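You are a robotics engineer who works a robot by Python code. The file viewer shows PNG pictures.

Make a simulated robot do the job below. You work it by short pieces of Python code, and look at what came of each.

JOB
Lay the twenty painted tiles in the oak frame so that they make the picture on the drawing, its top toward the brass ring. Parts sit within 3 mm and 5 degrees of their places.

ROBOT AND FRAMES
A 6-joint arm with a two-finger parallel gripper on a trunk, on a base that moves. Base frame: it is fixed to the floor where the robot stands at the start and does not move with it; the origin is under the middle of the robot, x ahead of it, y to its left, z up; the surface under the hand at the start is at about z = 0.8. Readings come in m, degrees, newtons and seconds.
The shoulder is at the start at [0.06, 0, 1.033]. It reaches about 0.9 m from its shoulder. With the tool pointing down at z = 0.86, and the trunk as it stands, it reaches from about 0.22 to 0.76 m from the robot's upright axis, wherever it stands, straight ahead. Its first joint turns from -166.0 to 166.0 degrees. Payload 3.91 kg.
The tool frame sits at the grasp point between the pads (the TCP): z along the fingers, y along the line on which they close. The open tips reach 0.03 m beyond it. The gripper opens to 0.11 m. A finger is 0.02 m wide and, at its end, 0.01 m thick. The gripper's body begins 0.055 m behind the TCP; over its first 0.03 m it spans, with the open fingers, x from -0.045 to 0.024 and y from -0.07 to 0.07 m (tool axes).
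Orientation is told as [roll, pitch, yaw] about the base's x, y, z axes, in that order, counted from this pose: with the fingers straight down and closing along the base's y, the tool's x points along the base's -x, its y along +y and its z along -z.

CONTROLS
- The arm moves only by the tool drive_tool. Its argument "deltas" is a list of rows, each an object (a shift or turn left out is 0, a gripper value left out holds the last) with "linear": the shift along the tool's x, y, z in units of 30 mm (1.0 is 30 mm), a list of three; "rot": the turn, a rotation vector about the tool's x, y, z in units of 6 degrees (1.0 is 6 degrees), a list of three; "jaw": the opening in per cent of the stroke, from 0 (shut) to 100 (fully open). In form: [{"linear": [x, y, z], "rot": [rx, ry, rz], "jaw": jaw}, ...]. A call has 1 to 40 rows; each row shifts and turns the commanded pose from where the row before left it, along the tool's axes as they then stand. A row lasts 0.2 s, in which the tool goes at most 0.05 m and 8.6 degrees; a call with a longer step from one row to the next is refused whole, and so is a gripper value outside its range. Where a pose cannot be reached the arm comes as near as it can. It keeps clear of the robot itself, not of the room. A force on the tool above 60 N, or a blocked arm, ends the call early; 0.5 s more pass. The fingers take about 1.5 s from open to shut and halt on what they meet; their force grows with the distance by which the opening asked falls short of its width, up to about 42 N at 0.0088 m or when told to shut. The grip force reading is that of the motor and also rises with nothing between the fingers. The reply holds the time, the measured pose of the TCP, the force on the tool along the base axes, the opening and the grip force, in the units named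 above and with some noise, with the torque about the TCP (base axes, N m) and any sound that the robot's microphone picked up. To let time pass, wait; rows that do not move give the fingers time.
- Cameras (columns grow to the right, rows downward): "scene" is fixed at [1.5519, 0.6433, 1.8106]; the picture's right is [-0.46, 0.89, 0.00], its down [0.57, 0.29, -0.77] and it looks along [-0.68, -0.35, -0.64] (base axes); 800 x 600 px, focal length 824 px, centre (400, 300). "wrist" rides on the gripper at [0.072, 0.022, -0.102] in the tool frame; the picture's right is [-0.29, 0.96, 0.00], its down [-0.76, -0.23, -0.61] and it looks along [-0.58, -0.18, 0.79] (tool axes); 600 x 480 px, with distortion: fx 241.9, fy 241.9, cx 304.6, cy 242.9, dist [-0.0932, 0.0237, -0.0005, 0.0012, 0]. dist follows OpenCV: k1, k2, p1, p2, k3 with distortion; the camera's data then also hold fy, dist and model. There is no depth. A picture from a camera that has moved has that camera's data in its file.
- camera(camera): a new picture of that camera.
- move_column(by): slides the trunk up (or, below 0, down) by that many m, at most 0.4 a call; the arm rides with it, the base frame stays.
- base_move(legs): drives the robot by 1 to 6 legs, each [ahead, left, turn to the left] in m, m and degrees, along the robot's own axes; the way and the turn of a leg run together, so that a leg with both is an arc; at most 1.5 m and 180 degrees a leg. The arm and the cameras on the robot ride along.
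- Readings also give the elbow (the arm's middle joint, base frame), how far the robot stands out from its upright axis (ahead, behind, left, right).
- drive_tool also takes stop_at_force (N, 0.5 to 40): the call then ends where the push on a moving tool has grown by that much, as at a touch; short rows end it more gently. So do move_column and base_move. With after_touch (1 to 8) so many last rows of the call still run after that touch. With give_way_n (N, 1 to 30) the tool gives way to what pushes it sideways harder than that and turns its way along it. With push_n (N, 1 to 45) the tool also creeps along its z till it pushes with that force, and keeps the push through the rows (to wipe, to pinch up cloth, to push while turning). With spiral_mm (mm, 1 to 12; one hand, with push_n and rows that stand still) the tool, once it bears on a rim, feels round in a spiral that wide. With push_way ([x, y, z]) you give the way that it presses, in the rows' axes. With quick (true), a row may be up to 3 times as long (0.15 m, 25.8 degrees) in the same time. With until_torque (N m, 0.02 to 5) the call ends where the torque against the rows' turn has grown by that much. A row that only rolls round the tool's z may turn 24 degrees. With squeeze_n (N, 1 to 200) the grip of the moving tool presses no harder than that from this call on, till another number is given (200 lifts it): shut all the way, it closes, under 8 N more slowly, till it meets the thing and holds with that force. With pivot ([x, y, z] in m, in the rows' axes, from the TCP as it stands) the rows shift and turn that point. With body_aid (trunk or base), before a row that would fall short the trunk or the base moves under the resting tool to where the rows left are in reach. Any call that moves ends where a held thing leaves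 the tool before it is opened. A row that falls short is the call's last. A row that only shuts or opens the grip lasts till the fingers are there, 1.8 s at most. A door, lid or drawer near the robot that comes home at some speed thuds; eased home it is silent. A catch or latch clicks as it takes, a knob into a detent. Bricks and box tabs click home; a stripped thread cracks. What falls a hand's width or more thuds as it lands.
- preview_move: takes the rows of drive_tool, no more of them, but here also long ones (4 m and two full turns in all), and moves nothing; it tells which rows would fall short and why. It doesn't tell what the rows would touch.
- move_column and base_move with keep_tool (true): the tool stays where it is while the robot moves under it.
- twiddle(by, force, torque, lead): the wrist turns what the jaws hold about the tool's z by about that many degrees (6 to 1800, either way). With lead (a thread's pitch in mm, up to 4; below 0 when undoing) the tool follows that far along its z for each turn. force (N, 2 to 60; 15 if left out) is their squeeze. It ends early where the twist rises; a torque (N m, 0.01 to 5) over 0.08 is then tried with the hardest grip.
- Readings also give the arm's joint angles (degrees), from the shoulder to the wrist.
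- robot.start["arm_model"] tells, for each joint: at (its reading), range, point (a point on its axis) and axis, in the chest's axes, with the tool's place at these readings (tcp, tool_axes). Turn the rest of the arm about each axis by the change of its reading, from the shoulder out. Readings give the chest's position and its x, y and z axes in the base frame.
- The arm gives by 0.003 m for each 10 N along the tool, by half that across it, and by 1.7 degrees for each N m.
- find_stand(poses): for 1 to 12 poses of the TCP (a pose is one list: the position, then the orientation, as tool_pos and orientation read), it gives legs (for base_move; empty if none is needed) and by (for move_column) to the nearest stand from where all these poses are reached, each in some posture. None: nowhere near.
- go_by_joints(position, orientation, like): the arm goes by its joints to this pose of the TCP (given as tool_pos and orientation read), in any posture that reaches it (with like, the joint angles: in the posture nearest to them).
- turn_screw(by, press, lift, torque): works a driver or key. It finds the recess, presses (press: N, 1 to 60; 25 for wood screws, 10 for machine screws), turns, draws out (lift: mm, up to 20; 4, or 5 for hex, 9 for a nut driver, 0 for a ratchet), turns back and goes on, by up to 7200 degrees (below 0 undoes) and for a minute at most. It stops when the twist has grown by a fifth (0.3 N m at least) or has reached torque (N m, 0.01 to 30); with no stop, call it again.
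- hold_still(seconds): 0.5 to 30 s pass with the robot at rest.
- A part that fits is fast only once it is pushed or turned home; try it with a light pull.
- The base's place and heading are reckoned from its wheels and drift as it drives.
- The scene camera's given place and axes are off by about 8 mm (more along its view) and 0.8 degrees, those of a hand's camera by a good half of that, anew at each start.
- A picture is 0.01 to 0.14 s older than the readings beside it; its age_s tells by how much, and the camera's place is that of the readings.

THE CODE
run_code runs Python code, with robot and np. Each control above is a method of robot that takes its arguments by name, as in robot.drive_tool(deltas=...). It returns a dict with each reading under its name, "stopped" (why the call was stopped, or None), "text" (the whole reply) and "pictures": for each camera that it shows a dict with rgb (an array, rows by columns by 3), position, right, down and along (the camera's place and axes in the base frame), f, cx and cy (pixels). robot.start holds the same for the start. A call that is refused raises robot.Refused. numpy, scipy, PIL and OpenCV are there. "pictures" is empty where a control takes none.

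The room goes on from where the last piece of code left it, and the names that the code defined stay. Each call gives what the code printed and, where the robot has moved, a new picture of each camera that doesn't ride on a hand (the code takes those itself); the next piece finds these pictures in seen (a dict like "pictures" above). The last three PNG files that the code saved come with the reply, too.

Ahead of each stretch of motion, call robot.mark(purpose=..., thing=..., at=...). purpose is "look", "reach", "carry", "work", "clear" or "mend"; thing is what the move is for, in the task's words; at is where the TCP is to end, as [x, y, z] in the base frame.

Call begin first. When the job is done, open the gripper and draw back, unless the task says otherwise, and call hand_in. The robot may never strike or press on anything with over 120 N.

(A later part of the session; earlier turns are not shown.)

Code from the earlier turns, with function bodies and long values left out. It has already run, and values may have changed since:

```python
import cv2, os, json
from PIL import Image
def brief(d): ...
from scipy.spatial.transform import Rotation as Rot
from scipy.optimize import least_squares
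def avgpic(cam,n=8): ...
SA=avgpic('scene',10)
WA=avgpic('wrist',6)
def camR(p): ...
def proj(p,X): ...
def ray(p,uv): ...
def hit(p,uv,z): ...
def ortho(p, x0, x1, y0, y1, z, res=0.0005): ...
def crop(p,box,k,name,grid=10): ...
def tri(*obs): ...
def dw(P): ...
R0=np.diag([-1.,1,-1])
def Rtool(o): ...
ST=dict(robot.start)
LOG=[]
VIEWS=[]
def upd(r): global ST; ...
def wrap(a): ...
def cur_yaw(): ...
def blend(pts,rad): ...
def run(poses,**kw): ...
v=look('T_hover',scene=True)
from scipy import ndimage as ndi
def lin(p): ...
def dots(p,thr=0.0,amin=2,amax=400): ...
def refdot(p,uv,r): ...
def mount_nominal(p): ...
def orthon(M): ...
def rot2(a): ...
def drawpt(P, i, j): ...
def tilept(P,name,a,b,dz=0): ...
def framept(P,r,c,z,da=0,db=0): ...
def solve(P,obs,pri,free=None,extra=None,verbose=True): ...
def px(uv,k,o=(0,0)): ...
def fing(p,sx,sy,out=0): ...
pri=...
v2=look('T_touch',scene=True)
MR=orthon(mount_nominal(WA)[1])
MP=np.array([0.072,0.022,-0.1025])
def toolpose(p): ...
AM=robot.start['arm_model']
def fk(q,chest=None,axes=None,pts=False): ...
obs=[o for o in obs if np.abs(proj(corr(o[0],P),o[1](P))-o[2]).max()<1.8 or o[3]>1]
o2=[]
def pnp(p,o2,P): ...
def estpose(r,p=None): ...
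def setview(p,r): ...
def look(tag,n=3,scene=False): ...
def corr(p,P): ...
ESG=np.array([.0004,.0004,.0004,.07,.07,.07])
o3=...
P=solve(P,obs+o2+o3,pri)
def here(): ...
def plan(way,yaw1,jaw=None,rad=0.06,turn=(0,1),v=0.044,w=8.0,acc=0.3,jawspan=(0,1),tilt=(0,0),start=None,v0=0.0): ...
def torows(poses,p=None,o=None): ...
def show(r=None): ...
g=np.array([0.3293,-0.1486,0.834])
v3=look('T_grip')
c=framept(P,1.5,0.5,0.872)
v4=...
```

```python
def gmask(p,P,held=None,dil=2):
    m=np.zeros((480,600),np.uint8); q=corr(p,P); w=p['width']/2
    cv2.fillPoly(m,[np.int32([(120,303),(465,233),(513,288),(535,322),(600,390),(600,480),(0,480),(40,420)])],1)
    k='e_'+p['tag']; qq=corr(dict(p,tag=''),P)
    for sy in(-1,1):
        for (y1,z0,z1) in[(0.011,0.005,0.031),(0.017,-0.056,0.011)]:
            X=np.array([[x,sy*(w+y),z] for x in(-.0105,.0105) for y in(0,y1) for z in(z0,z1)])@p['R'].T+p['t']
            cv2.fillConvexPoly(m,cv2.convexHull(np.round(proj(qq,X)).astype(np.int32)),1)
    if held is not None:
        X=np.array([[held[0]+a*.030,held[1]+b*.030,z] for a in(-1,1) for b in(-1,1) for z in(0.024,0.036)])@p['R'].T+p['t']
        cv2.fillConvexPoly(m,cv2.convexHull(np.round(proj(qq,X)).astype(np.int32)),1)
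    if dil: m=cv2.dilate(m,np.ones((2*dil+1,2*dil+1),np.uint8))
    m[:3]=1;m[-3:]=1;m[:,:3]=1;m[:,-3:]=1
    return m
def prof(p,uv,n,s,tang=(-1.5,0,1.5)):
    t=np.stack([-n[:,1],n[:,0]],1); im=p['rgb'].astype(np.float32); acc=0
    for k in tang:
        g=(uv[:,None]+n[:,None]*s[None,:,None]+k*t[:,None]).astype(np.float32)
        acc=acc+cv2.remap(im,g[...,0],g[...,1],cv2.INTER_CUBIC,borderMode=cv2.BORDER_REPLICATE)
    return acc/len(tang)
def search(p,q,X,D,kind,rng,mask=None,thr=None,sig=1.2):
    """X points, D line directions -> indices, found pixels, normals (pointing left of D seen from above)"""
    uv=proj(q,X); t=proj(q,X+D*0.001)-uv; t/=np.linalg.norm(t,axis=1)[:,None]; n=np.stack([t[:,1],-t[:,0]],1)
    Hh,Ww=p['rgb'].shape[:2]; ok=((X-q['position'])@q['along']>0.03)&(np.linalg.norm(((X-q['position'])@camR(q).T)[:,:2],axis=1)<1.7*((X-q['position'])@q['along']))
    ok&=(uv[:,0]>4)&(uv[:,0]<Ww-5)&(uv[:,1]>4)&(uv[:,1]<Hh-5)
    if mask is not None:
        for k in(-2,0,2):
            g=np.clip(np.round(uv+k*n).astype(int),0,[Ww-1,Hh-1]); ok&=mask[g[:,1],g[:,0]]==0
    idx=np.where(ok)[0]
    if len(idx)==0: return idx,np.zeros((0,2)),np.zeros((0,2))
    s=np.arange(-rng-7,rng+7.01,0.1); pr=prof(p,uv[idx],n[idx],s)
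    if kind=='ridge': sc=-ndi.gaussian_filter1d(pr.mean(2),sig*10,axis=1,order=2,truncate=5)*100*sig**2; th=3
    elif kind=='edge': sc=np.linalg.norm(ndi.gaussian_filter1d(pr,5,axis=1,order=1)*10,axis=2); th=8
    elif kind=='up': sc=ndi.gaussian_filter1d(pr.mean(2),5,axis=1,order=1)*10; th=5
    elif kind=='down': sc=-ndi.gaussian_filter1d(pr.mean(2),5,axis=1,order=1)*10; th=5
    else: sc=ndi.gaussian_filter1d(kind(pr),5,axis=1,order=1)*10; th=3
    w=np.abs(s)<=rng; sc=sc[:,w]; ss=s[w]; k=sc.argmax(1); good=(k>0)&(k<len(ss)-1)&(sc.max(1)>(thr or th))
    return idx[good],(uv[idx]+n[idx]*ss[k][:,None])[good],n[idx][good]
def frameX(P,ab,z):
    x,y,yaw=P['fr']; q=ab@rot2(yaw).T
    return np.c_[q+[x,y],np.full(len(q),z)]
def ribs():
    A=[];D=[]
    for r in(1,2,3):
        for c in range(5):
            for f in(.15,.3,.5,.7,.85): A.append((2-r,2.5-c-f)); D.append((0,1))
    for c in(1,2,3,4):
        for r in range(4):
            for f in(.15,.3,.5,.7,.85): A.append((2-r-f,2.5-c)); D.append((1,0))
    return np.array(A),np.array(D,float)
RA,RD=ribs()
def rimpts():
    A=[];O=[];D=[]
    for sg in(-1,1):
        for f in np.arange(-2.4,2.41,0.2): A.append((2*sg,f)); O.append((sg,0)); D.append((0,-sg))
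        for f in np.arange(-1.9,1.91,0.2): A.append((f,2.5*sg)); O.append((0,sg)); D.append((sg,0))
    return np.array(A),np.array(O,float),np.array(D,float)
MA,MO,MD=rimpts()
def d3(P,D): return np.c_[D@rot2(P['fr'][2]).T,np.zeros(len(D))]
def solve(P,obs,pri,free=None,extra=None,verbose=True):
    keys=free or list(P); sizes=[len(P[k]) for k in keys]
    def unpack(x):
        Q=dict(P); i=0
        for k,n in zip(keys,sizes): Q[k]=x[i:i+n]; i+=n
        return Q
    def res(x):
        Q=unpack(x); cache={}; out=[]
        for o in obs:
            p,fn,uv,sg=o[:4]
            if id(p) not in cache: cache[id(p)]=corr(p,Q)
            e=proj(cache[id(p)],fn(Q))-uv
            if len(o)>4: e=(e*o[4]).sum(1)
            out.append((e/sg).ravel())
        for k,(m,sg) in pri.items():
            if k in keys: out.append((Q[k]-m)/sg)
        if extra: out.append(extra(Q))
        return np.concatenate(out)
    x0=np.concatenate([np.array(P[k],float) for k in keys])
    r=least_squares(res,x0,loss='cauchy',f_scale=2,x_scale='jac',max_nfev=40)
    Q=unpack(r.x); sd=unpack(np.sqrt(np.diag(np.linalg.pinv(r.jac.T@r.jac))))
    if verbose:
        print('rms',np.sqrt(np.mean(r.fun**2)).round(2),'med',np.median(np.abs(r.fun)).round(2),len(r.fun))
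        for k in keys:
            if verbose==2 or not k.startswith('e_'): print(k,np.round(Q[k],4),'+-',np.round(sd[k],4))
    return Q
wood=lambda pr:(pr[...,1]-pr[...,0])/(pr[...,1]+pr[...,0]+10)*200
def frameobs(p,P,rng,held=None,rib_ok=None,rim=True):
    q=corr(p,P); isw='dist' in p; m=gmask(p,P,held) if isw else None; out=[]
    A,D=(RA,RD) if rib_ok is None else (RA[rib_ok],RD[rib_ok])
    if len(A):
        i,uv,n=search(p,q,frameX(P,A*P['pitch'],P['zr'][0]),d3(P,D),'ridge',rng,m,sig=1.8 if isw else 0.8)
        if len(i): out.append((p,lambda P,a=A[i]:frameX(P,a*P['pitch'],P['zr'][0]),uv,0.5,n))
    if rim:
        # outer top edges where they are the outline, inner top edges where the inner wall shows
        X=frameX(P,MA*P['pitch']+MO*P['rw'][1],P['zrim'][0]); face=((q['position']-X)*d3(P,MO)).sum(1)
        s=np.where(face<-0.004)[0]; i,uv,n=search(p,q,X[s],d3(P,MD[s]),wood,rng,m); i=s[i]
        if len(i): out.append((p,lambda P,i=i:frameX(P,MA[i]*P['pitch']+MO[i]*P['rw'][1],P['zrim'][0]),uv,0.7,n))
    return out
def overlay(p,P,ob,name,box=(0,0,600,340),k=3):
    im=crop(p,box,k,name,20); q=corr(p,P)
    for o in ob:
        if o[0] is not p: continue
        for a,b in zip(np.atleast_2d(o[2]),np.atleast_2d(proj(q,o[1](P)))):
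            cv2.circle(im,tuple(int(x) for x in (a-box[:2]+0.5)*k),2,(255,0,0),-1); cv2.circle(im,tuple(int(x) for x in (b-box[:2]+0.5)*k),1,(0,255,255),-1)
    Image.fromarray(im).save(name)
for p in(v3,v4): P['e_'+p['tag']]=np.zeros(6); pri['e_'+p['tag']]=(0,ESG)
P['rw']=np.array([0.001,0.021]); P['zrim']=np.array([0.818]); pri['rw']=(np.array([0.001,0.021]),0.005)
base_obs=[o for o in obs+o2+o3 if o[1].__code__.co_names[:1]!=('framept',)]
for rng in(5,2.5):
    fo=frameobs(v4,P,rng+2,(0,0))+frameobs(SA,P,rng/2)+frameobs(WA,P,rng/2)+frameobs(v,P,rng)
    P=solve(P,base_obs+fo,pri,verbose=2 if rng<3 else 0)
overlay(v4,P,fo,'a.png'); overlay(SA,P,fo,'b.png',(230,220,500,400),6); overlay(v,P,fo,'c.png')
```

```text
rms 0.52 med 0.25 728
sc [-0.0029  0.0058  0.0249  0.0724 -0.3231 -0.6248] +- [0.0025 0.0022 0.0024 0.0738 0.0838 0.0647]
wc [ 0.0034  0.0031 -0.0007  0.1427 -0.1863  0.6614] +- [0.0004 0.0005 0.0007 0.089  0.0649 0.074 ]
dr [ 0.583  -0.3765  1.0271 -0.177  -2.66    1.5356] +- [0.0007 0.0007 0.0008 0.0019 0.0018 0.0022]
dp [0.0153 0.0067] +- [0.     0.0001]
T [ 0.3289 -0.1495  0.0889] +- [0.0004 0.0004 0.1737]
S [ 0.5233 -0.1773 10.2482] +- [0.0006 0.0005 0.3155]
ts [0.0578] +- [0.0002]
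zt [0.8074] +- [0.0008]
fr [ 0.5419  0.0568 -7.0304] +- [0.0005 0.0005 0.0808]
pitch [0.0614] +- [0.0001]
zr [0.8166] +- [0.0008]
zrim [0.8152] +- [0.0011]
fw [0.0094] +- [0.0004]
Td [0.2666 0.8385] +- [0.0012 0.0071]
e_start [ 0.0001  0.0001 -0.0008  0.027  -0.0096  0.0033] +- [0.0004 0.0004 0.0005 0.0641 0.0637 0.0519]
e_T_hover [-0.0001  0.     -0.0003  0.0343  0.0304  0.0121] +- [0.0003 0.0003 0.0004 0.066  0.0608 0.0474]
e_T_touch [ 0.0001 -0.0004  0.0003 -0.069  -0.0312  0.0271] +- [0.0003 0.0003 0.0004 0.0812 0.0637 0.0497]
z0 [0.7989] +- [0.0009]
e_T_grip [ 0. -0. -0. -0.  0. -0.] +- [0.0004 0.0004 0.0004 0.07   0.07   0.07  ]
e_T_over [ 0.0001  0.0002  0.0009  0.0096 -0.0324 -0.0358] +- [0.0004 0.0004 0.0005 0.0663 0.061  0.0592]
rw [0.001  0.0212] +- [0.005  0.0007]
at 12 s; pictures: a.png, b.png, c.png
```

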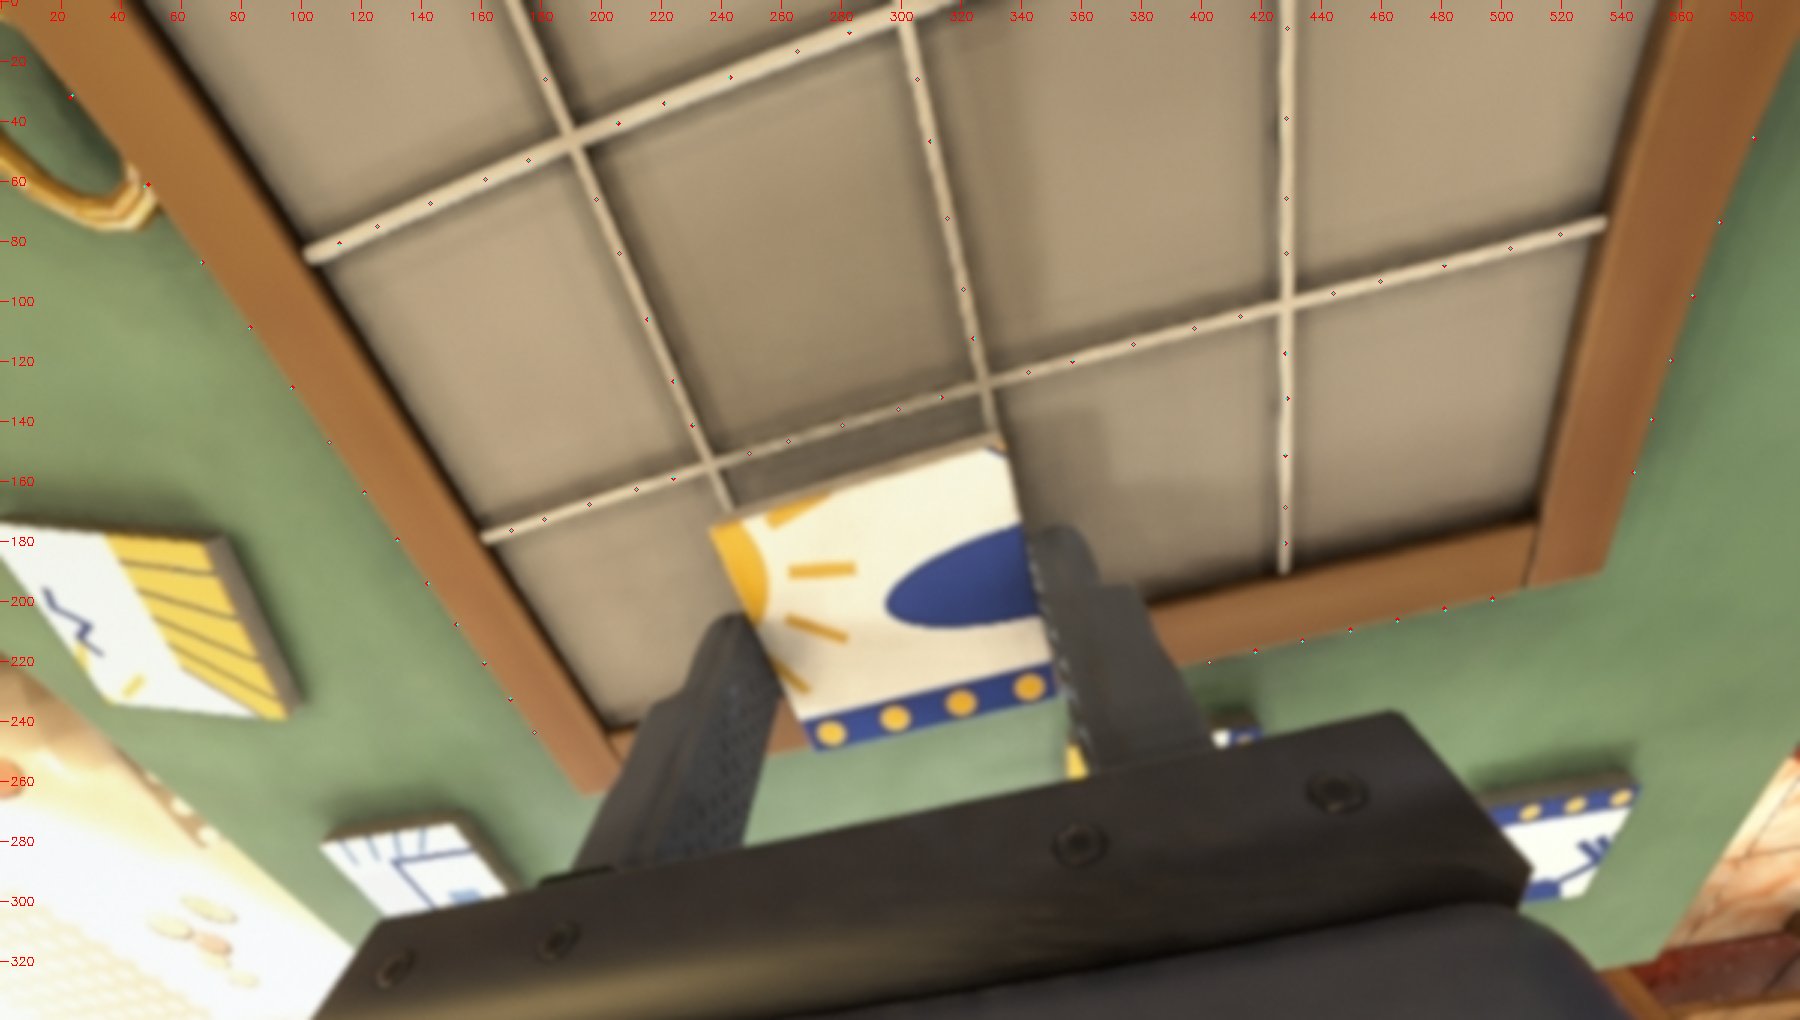

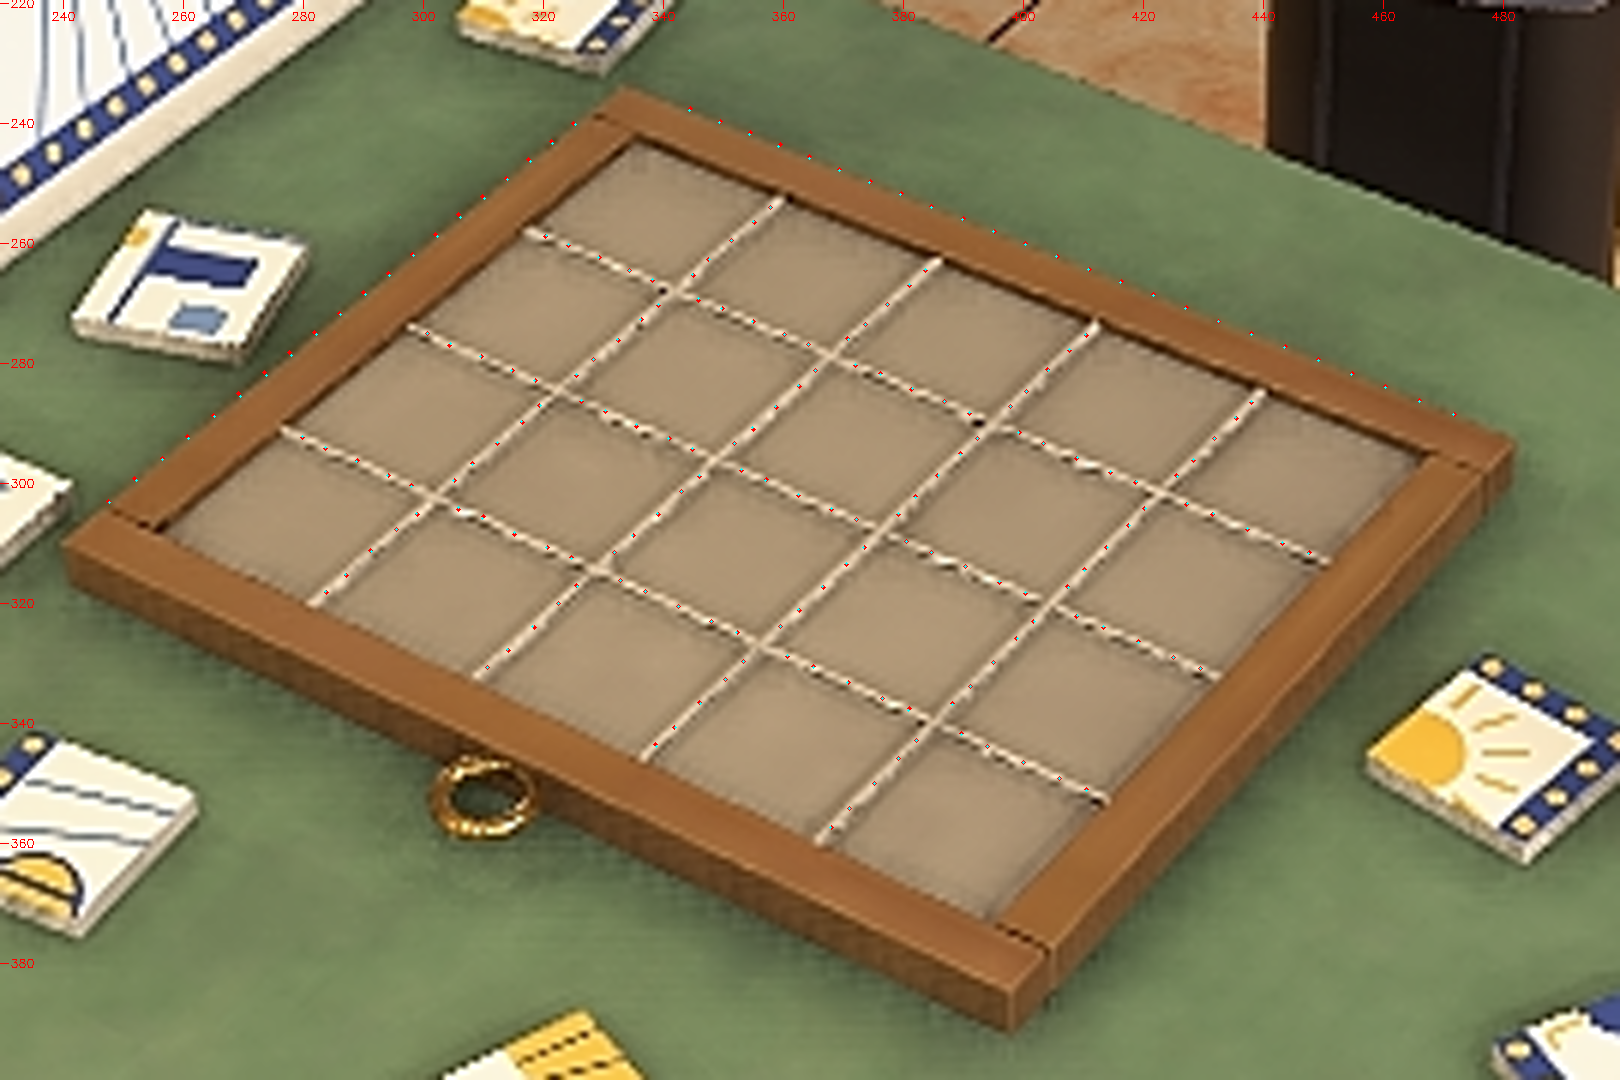

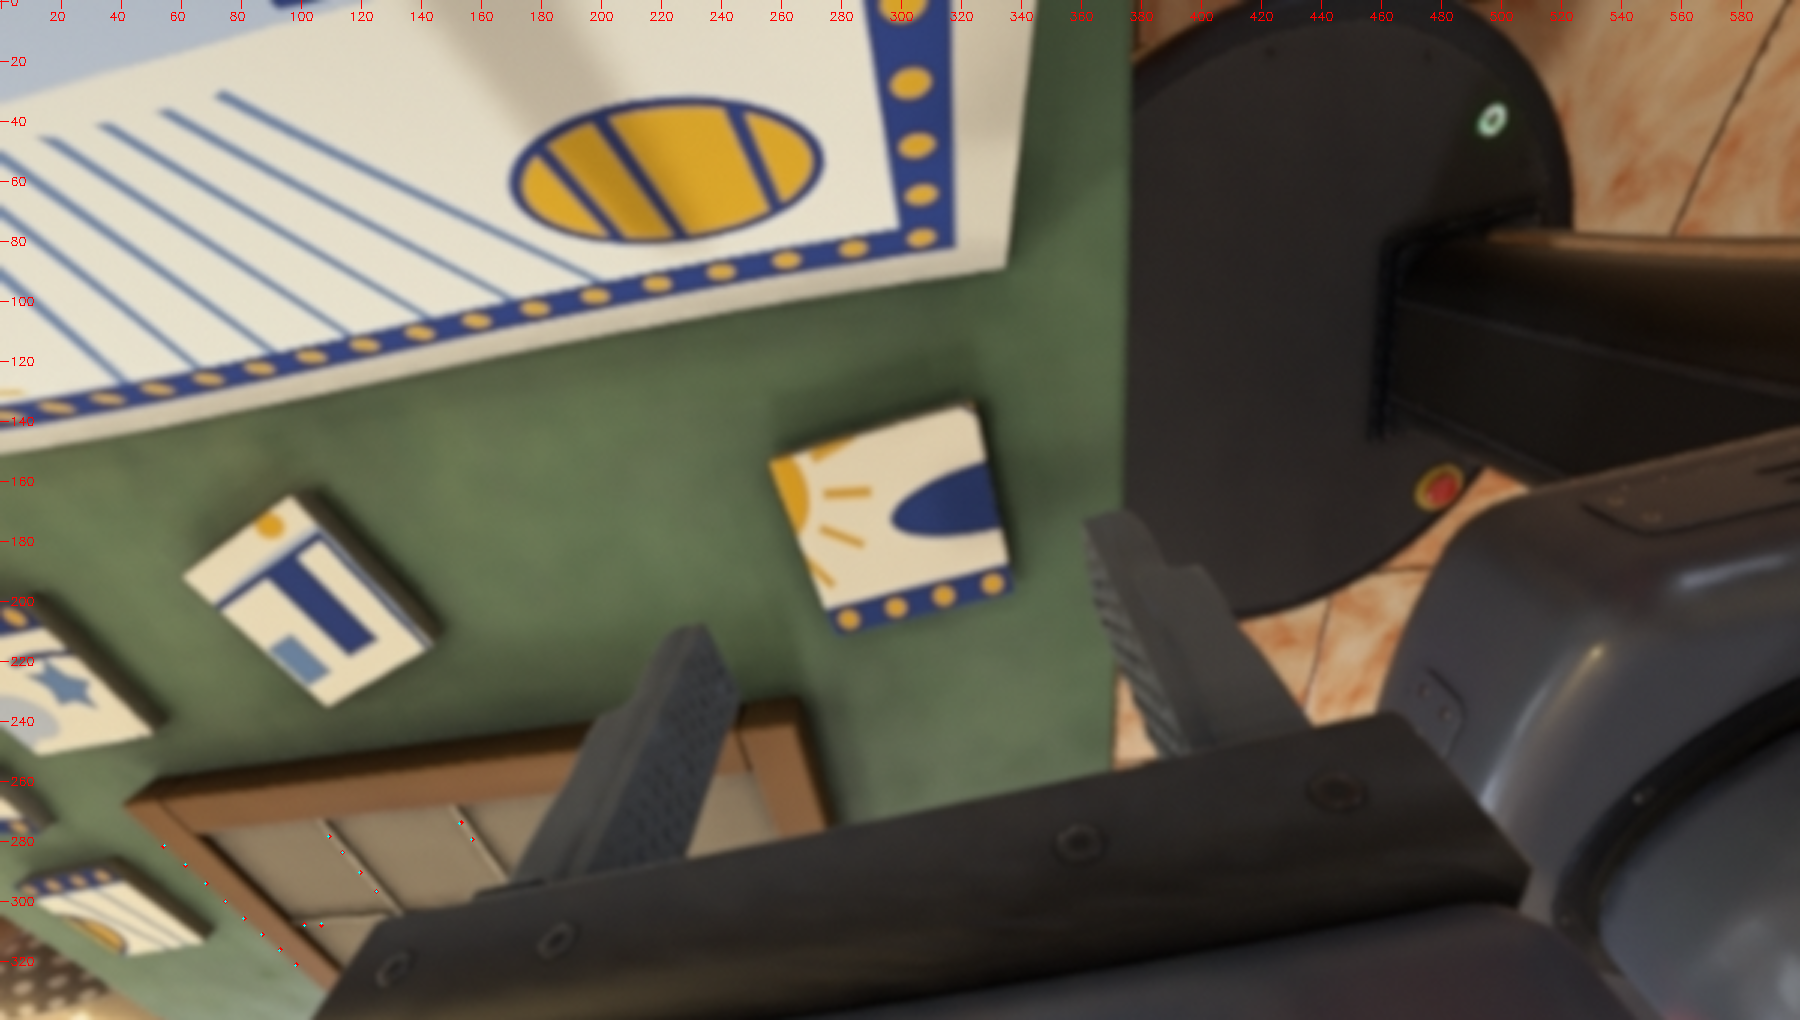

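```python
EF=np.linspace(-0.85,0.85,15)
def sq():
    A=[];D=[];O=[]
    for o in[(1,0),(0,1),(-1,0),(0,-1)]:
        d=np.array([o[1],-o[0]])
        for f in EF: A.append(np.array(o)+d*f); D.append(d); O.append(o)
    return np.array(A,float),np.array(D,float),np.array(O,float)
QA,QD,QO=sq()
def toolview(p):
    # the wrist picture in a frame that rides on the tool: origin TCP, axes as the base's at yaw 0
    q=dict(p,tag='',t=np.zeros(3),R=R0); q['position']=R0@MP; q['right'],q['down'],q['along']=MR@R0.T
    return q
def sqX(h,A,size):
    q=A@rot2(h[2]).T*size/2
    X=np.c_[q+h[:2],np.full(len(q),h[3])]
    if len(h)>4: X[:,2]+=q@np.radians(h[4:6])
    return X
def fitsq(p,P,h0,rngs=(4,2.5,1.5),sg=(.005,.005,5,.001),mask=None,size=None,verbose=False,sgpx=0.4):
    size=size or P['ts'][0]; h=np.array(h0,float); q=corr(p,P); sg=np.array(sg)
    for rng in rngs:
        i,uv,n=search(p,q,sqX(h,QA,size),np.c_[QD@rot2(h[2]).T,np.zeros(len(QD))],'edge',rng,mask)
        f=lambda h:np.r_[((proj(q,sqX(h,QA[i],size))-uv)*n).sum(1)/sgpx,(h-h0)/sg]
        r=least_squares(f,h,loss='cauchy',f_scale=1.5,x_scale=sg); h=r.x
    e=r.fun[:len(i)]*sgpx; side=i//len(EF)
    info=[(int((side==s).sum()),round(float(np.median(e[side==s])),2) if (side==s).any() else None) for s in range(4)]
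    return h,info,[(p,lambda P,h=h,i=i:sqX(h,QA[i],size),uv,sgpx,n)]
P['ts']=np.array([0.058])
for p in(v3,v4):
    tv=toolview(p); m=gmask(tv,P,dil=0)
    h,info,ob=fitsq(tv,P,[0,0,0,-0.0265],mask=m,sg=(.005,.005,5,.003)); print(h.round(4),info)
overlay(tv,P,ob,'a.png',(200,120,400,280),7)
# rib profiles
q=corr(v4,P); s=np.arange(-8,8.1,1)
for ab,d in[((-1,1.0),(0,1)),((-1,2.0),(0,1)),((0,1.0),(0,1)),((0.5,1.5),(1,0)),((-0.5,1.5),(1,0)),((0.5,0.5),(1,0))]:
    X=frameX(P,np.array([ab])*P['pitch'],P['zr'][0]); D=d3(P,np.array([d],float)); uv=proj(q,X); t=proj(q,X+D*.001)-uv; t/=np.linalg.norm(t); n=np.stack([t[:,1],-t[:,0]],1)
    N=np.cross([0,0,1],D); sc=((proj(q,X+N*.001)-uv)*n).sum(); scz=((proj(q,X+[0,0,.001])-uv)*n).sum()
    print(ab,'px/mm',sc.round(2),'px/mm z',scz.round(2),prof(v4,uv,n,s).mean(2).round()[0])
```

```text
[-0.0001 -0.0002  0.0995 -0.0275] [(8, 0.23), (4, -0.21), (15, 0.06), (8, -0.22)]
[ 0.0002 -0.0003  0.1093 -0.028 ] [(11, 0.22), (4, -0.2), (14, 0.02), (8, -0.2)]
(-1, 1.0) px/mm 1.93 px/mm z 0.8 [120. 113. 109. 104.  95. 106. 155. 195. 201. 192. 169. 140. 125. 125. 127. 132. 138.]
(-1, 2.0) px/mm 1.51 px/mm z 0.63 [137. 133. 130. 128. 132. 149. 177. 201. 208. 195. 163. 135. 126. 125. 128. 132. 136.]
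(0, 1.0) px/mm 1.83 px/mm z 0.05 [113. 110. 107. 106. 107. 117. 141. 161. 167. 158. 133. 102.  88.  89.  94. 100. 108.]
(0.5, 1.5) px/mm 1.61 px/mm z 0.36 [101. 100. 100.  99.  96.  99. 115. 133. 139. 130. 109.  93.  91.  91.  91.  90.  90.]
(-0.5, 1.5) px/mm 1.71 px/mm z 0.38 [109. 104. 101.  99.  99. 113. 146. 175. 188. 182. 161. 140. 132. 132. 133. 137. 140.]
(0.5, 0.5) px/mm 2.44 px/mm z -0.4 [100.  96.  91.  91. 112. 152. 184. 196. 200. 203. 197. 171. 136. 118. 118. 123. 128.]
at 12 s; pictures: a.png
```

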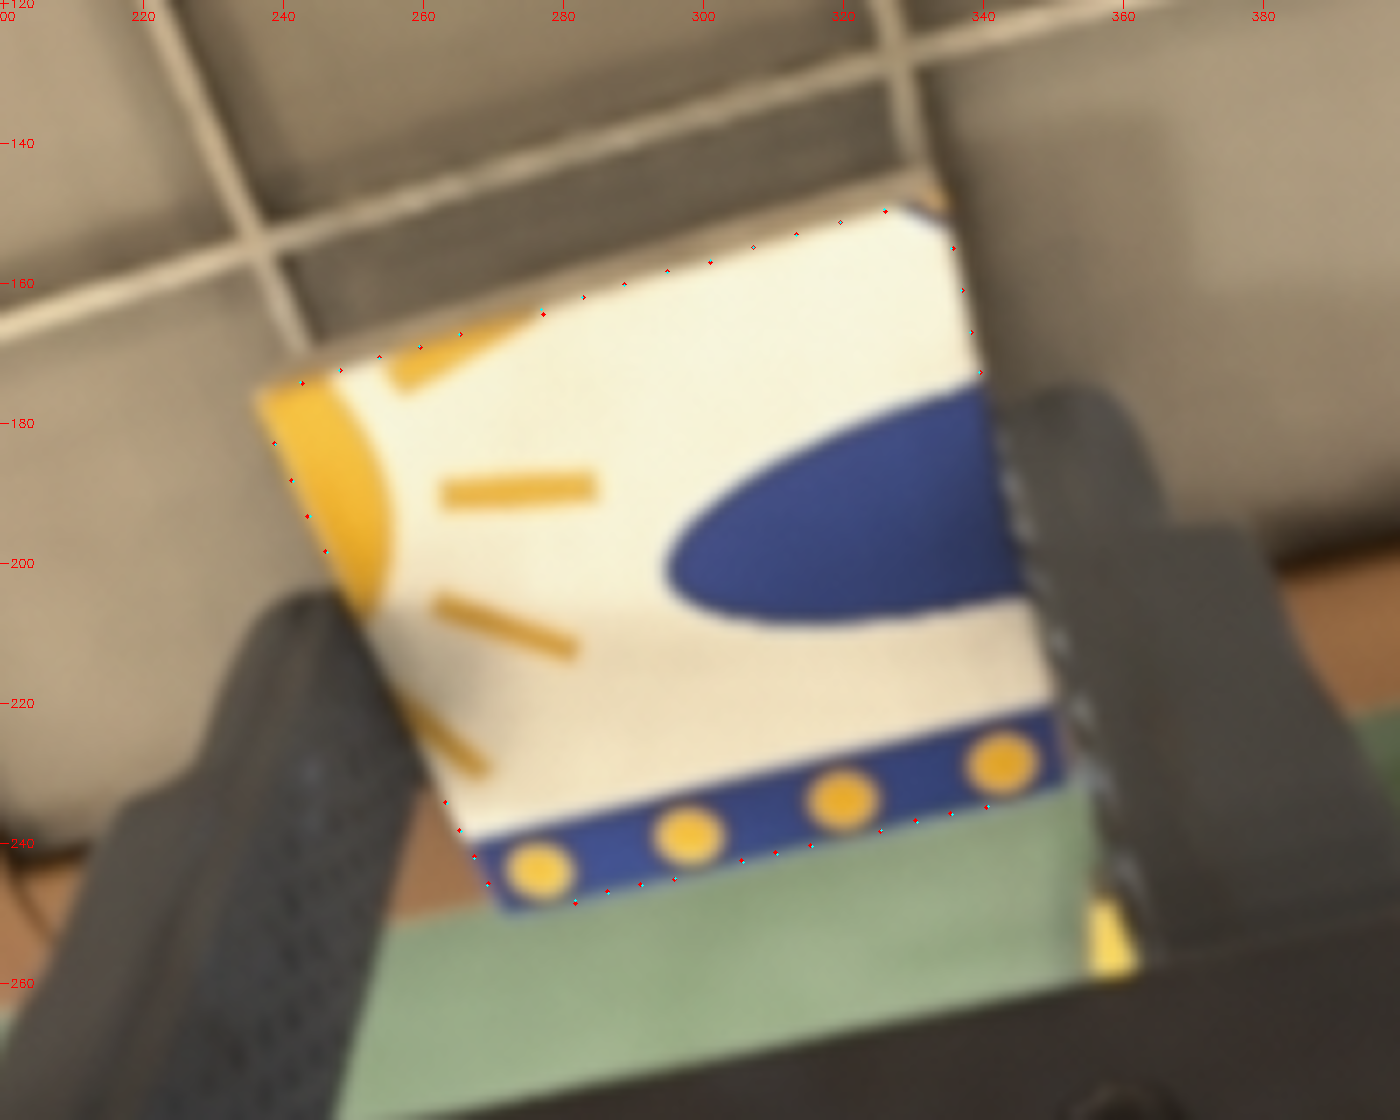

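```python
def truetool(p,P):
    e=P.get('e_'+p['tag'],np.zeros(6)); return p['t']+e[:3],Rot.from_rotvec(np.radians(e[3:])).as_matrix()@p['R']
def cell(P,r,c): return frameX(P,np.array([[1.5-r,2-c]])*P['pitch'],0)[0,:2]
def misfit(p,P,h,r,c):
    t,R=truetool(p,P); B=R@R0; X=t+B@np.array([h[0],h[1],h[3]-0.008]); d=B@np.r_[rot2(h[2])[:,0],0]
    dy=(P['fr'][2]-np.degrees(np.arctan2(d[1],d[0]))+45)%90-45
    return cell(P,r,c)-X[:2],dy,X[2]
def rel(d,dyaw=0,n=3,jaw=None):
    """rows for a small shift in base axes, the hand's tilt left as it is"""
    t,R=estpose(ST); w=np.diff(np.r_[0,np.sin(np.linspace(0,np.pi/2,n+1)[1:])]); rows=[]
    wl=np.diff(np.r_[0,np.minimum(1,np.cumsum(w)*1.5)])
    for k in range(n):
        row={'linear':(R.T@np.array([d[0]*wl[k],d[1]*wl[k],d[2]*w[k]])/0.03).tolist(),'rot':[0,0,-dyaw*wl[k]/6]}
        R=R@Rot.from_rotvec([0,0,-np.radians(dyaw*wl[k])]).as_matrix()
        if jaw is not None: row['jaw']=jaw
        rows.append(row)
    return rows
d,dy,zb=misfit(v4,P,h,1,0); print(d,dy,zb)
r=upd(robot.drive_tool(deltas=rel([d[0],d[1],0.8205-zb],dy,4))); show()
v5=look('T_low'); P['e_T_low']=np.zeros(6); pri['e_T_low']=(0,ESG)
for rng in(4,2.5):
    f5=frameobs(v5,P,rng,(0,0),rim=False); P=solve(P,f5,pri,free=['e_T_low'],verbose=2)
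tv=toolview(v5); h,info,ob=fitsq(tv,P,h,mask=gmask(tv,P,dil=0),sg=(.005,.005,5,.003)); print(h.round(4),info)
print(misfit(v5,P,h,1,0))
overlay(v5,P,f5,'a.png')
```

```text
[ 0.00201795 -0.00364765] -0.8182422140420442 0.8350699165063775
t 12.9 pos [0.5885 0.1742 0.8568] ori [ 0.28  0.08 82.83] F [-0.1, -0.2, -0.6] w 0.0572 gf 14.7 q [-18.2, 55.9, 0.0, 65.3, 0.1, 59.0, -64.7]
rms 0.45 med 0.22 52
e_T_low [ 0.0002  0.0002  0.0005 -0.0151  0.0006  0.0132] +- [0.0001 0.0001 0.0002 0.0684 0.0646 0.0341]
rms 0.41 med 0.21 52
e_T_low [ 0.0002  0.0002  0.0005 -0.0145 -0.0004  0.0068] +- [0.0001 0.0001 0.0002 0.0683 0.0646 0.034 ]
[-0.     -0.0002 -0.0011 -0.0276] [(8, 0.2), (4, -0.19), (14, 0.06), (7, -0.13)]
(array([-0.00135456,  0.00041879]), np.float64(0.11804946419296414), np.float64(0.8216873891940314))
at 13 s; pictures: scene, a.png
```

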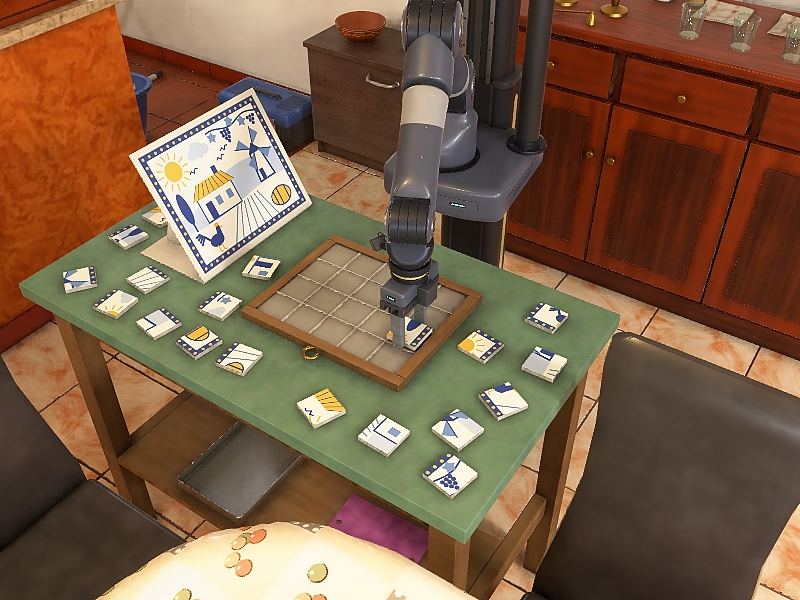

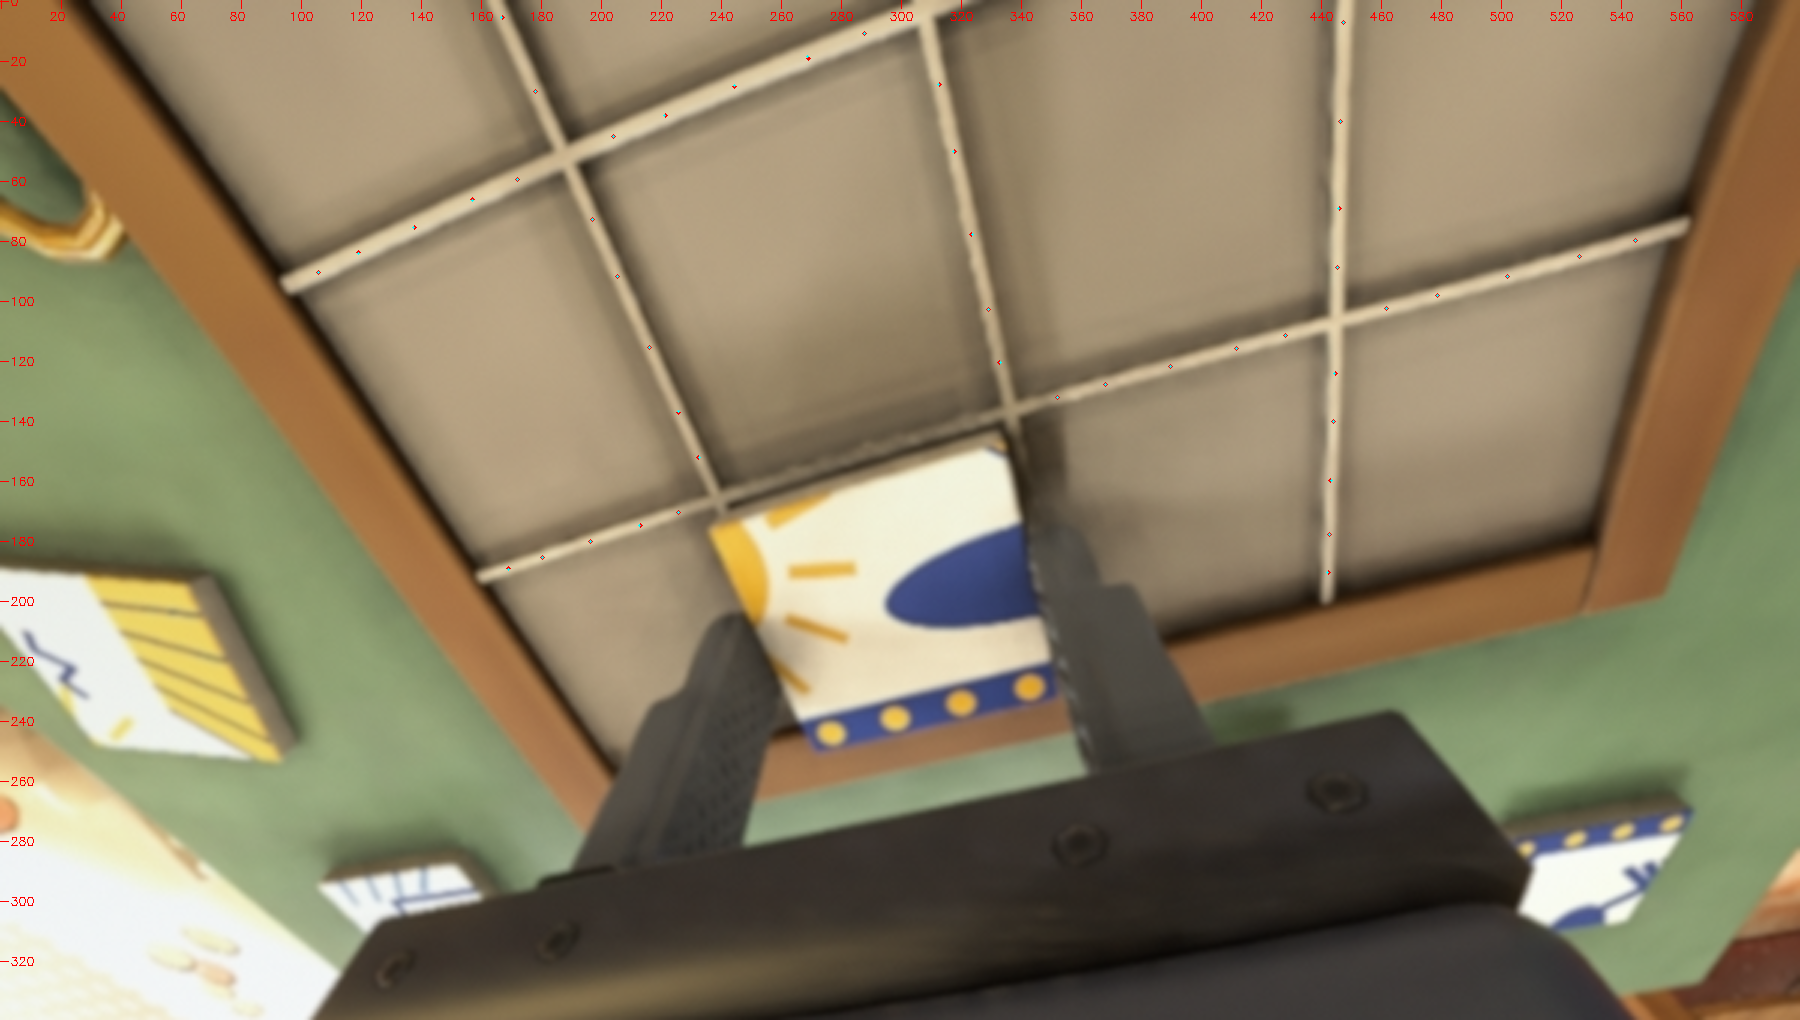

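```python
d,dy,zb=misfit(v5,P,h,1,0)
t,R=estpose(ST)
rows=rel([d[0],d[1],-0.0025],dy,2)+[{'linear':(R.T@[0,0,-0.0009]/0.03).tolist()}]*10
r=upd(robot.drive_tool(deltas=rows,stop_at_force=2.5)); show()
v6=look('T_down'); P['e_T_down']=np.zeros(6); pri['e_T_down']=(0,ESG)
for rng in(4,2.5):
    f6=frameobs(v6,P,rng,(0,0),rim=False); P=solve(P,f6,pri,free=['e_T_down'],verbose=2)
tv=toolview(v6); h6,info,ob=fitsq(tv,P,list(h)+[0,0],mask=gmask(tv,P,dil=0),sg=(.005,.005,5,.003,3,3)); print(h6.round(4),info)
h,info,ob=fitsq(tv,P,h,mask=gmask(tv,P,dil=0),sg=(.005,.005,5,.003)); print(h.round(4),info)
print(misfit(v6,P,h,1,0))
overlay(v6,P,f6,'a.png')
```

```text
STOPPED stopped in row 6: the force on the tool changed by as much as was asked; the commanded pose now lies on the row's line, as far along as the tool got
t 14.6 pos [0.5862 0.1752 0.853 ] ori [ 0.31  0.15 82.87] F [-0.5, -0.2, 0.2] w 0.0572 gf 14.5 q [-18.4, 56.1, 0.0, 65.7, 0.0, 58.5, -64.5]
rms 0.63 med 0.22 52
e_T_down [-0.      0.0008  0.0008 -0.012   0.016  -0.0156] +- [0.0001 0.0001 0.0002 0.0686 0.0654 0.0336]
rms 0.62 med 0.21 51
e_T_down [-0.      0.0008  0.0008 -0.0099  0.0167 -0.0146] +- [0.0001 0.0001 0.0002 0.0687 0.0655 0.0342]
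[-0.0001 -0.0002 -0.227  -0.0275 -0.4018 -1.119 ] [(8, -0.06), (4, 0.02), (14, -0.02), (7, 0.0)]
[-0.0002 -0.0002 -0.0168 -0.0274] [(8, 0.2), (4, -0.19), (14, -0.01), (7, -0.13)]
(array([ 0.0008067 , -0.00080574]), np.float64(0.14521730530910304), np.float64(0.8183990627650114))
at 15 s; pictures: scene, a.png
```

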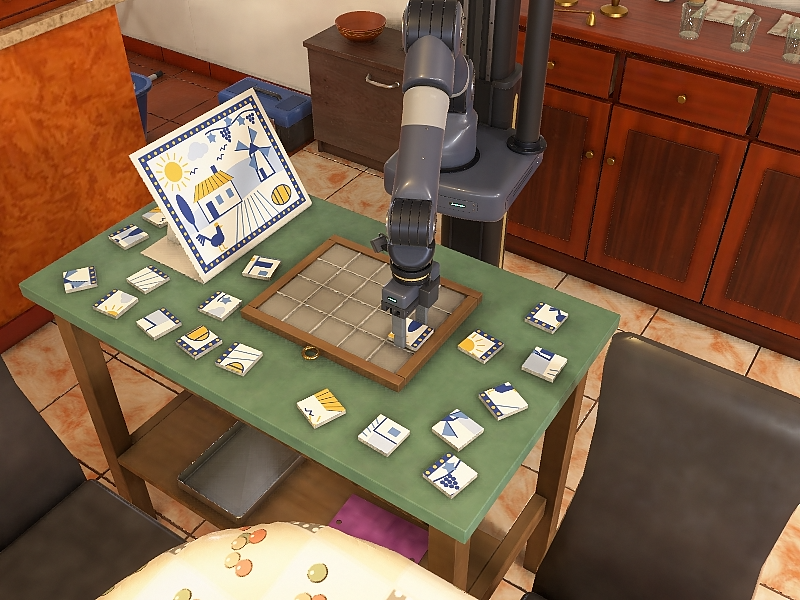

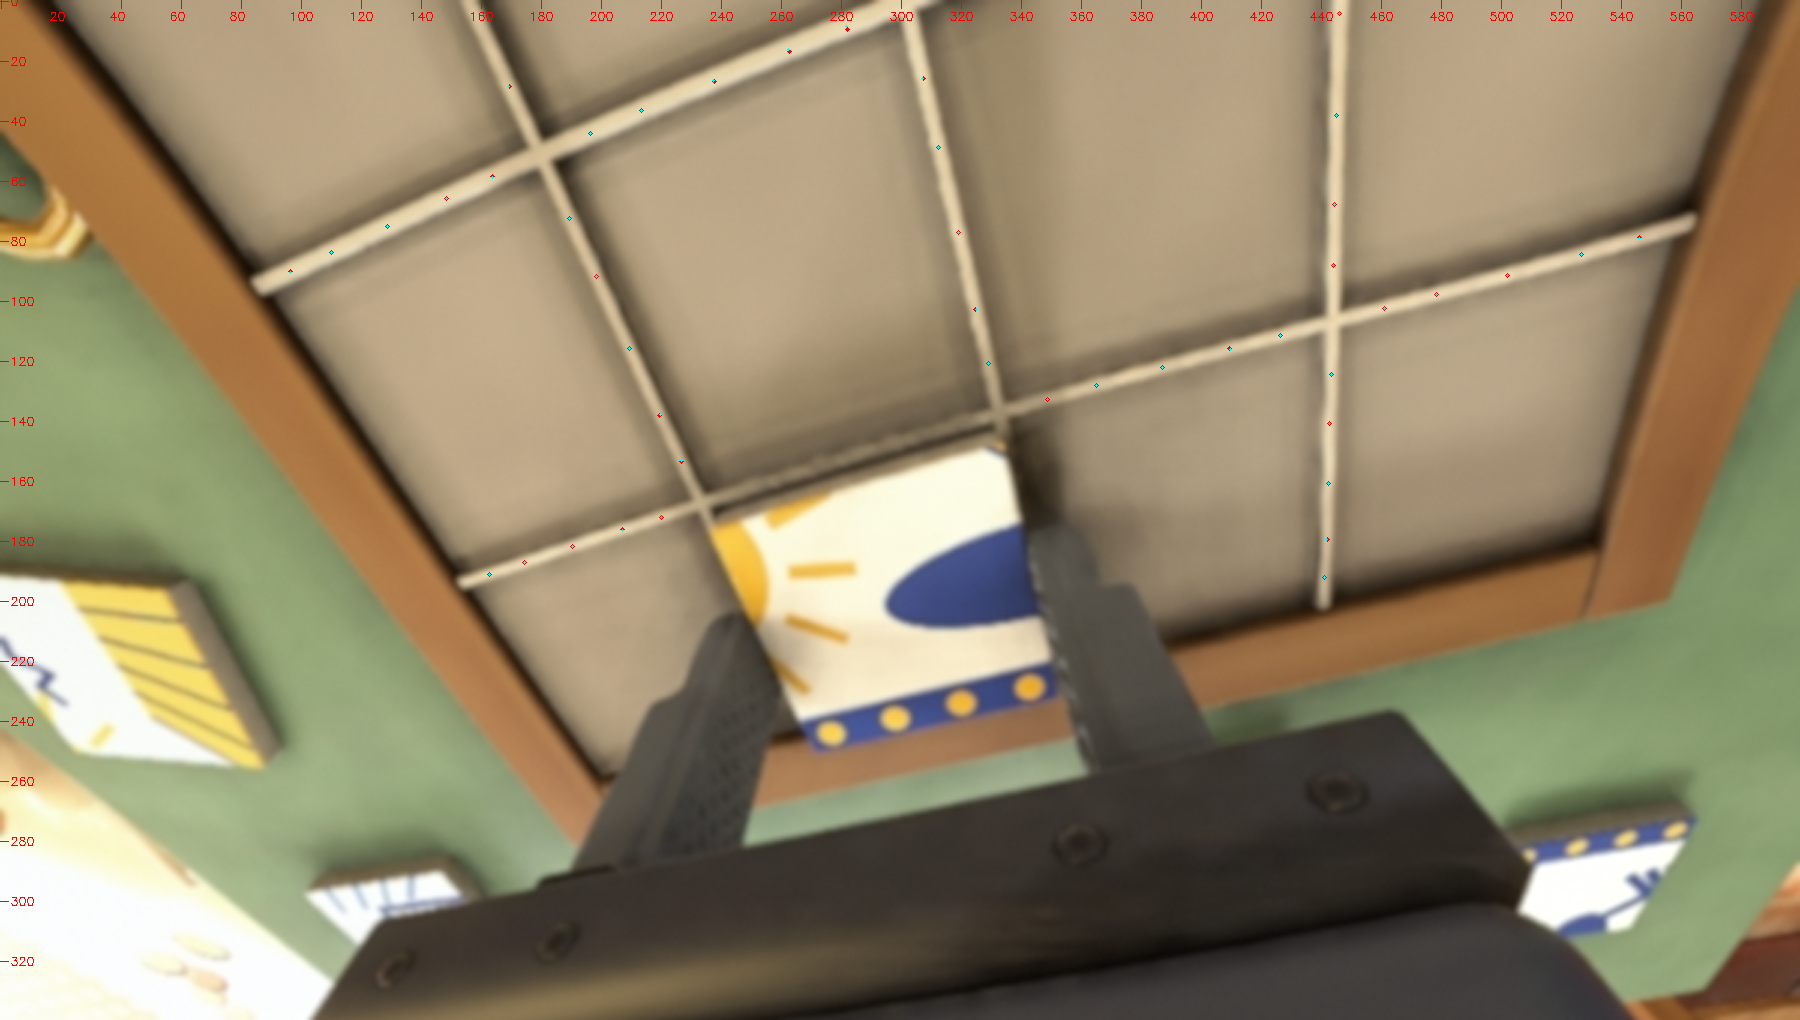

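```python
for r in LOG:
    t,o=fk(r['joint angles'],r['chest position'],r['chest axes']); print(r['t'],(t*1000).round(1),o.round(2),'read-fk',((np.array(r['tool_pos'])-t)*1000).round(1),r['orientation'],r['contact_force'],r['moment'],r['chest position'],r['chest axes'][0])
for p in VIEWS: print(p['tag'],(truetool(p,P)[0]*1000).round(1),(toolpose(p['raw'])[0]*1000).round(1))
# floor and rim heights from the inner wall
q=corr(v6,P); s=np.arange(-16,16.1,1)
for ab,d in[((-1.5,2.5),(1,0)),((-0.7,2.5),(1,0)),((2,2.0),(0,1)),((2,1.0),(0,1)),((-2,1.0),(0,1)),((-2,2.0),(0,1))]:
    X=frameX(P,np.array([ab])*P['pitch'],P['zr'][0]); D=d3(P,np.array([d],float)); uv=proj(q,X); t=proj(q,X+D*.001)-uv; t/=np.linalg.norm(t); n=np.stack([t[:,1],-t[:,0]],1)
    N=np.cross([0,0,1],D); sc=((proj(q,X+N*.001)-uv)*n).sum(); scz=((proj(q,X+[0,0,.001])-uv)*n).sum()
    print(ab,'px/mm',sc.round(2),'px/mm z',scz.round(2),prof(v6,uv,n,s)[0,:,0].round().astype(int))
crop(v6,(130,130,420,290),6,'a.png')
sc_=avgpic('scene',6); crop(sc_,(370,290,460,380),12,'b.png')
```

```text
3.4 [ 325.9 -157.6  904.8] [ 0.26  0.01 90.95] read-fk [-0.1 -0.1 -0. ] [0.3, 0.0, 91.1] [-0.2, -0.3, -0.8] [-0.03, 0.03, 0.0] [0.0002, 0.0003, 1.0324] [1.0, 0.0, -0.0003]
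5.1 [ 328.6 -148.8  833. ] [-0.03 -0.29 90.37] read-fk [-0.8 -0.9  1.6] [0.0, -0.2, 90.3] [0.1, -0.4, -0.4] [-0.01, 0.04, 0.03] [0.0003, 0.0002, 1.0324] [1.0, 0.0, -0.0004]
7.0 [ 329.1 -149.   829.5] [-0.02 -0.28 90.27] read-fk [-0.   0.6 -0.3] [0.0, -0.2, 90.3] [0.6, 0.4, 0.6] [-0.01, 0.01, -0.02] [0.0004, 0.0003, 1.0324] [1.0, 0.0, -0.0005]
7.8 [ 328.7 -148.9  834.5] [-0.31  0.23 89.79] read-fk [ 0.2 -0.7 -0.1] [-0.4, 0.2, 89.8] [0.0, 0.3, 0.1] [0.06, -0.03, 0.03] [0.0004, 0.0002, 1.0324] [1.0, 0.0, -0.0004]
11.6 [584.8 178.2 870.6] [ 0.18  0.02 83.75] read-fk [ 0.5  0.5 -0.8] [0.2, 0.0, 83.7] [-0.2, 0.5, -1.2] [0.0, -0.02, -0.01] [0.0006, 0.0007, 1.0334] [1.0, 0.0, -0.001]
12.9 [588.2 174.3 857. ] [ 0.27  0.06 82.85] read-fk [ 1.2 -0.1 -0.7] [0.3, 0.1, 82.8] [-0.1, -0.2, -0.6] [0.0, 0.01, -0.02] [0.0006, 0.0007, 1.0334] [1.0, 0.0, -0.0011]
14.6 [586.2 175.2 853.2] [ 0.32  0.18 82.9 ] read-fk [ 0.4 -0.1 -1.3] [0.3, 0.1, 82.8] [-0.5, -0.2, 0.2] [-0.03, 0.02, -0.03] [0.0006, 0.0006, 1.0334] [1.0, 0.0, -0.001]
start [ 269.3 -212.1 1053.7] [ 269.4 -212.2 1054.8]
T_hover [ 325.7 -157.6  904.5] [ 325.1 -157.5  904.8]
T_touch [ 329.6 -149.5  829.7] [ 331.2 -150.4  829.1]
T_grip [ 329.  -149.   834.5] [ 330.3 -148.9  834.4]
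T_over [585.2 178.4 871.1] [586.1 177.7 869.1]
T_low [588.7 174.6 857.3] [588.8 175.2 856.3]
T_down [586.6 176.  853.8] [588.6 175.3 852.8]
(-1.5, 2.5) px/mm 1.22 px/mm z 0.85 [148 144 138 130 121 113 106  98  88  78  68  60  53  49  52  64  82 104 126 142 151 154 155 156 158 158 158 158 157 156 155 154 152]
(-0.7, 2.5) px/mm 1.2 px/mm z 0.84 [141 138 134 129 119 109  99  90  81  70  62  55  49  47  51  63  81 102 123 139 147 150 152 154 156 157 158 158 157 155 154 152 151]
(2, 2.0) px/mm 1.1 px/mm z -0.91 [181 180 179 178 177 175 174 173 172 173 174 177 176 169 151 122  90  63  57  80 112 132 144 153 160 167 172 175 177 179 181 182 184]
(2, 1.0) px/mm 1.35 px/mm z -1.12 [171 171 170 170 169 169 169 169 170 172 173 174 170 159 140 116  89  65  48  46  70  98 116 129 141 153 160 165 168 171 173 175 178]
(-2, 1.0) px/mm 2.55 px/mm z 2.31 [ 85  88  93 101 111 122 132 141 148 150 151 151 151 151 151 151 151 151 151 151 151 151 151 151 151 151 151 151 151 151 151 151 151]
(-2, 2.0) px/mm 1.61 px/mm z 1.46 [157 155 152 150 147 145 141 136 129 119 104  88  80  82  87  97 114 133 148 156 157 154 152 152 153 153 153 153 152 152 152 151 151]
at 15 s; pictures: a.png, b.png
```

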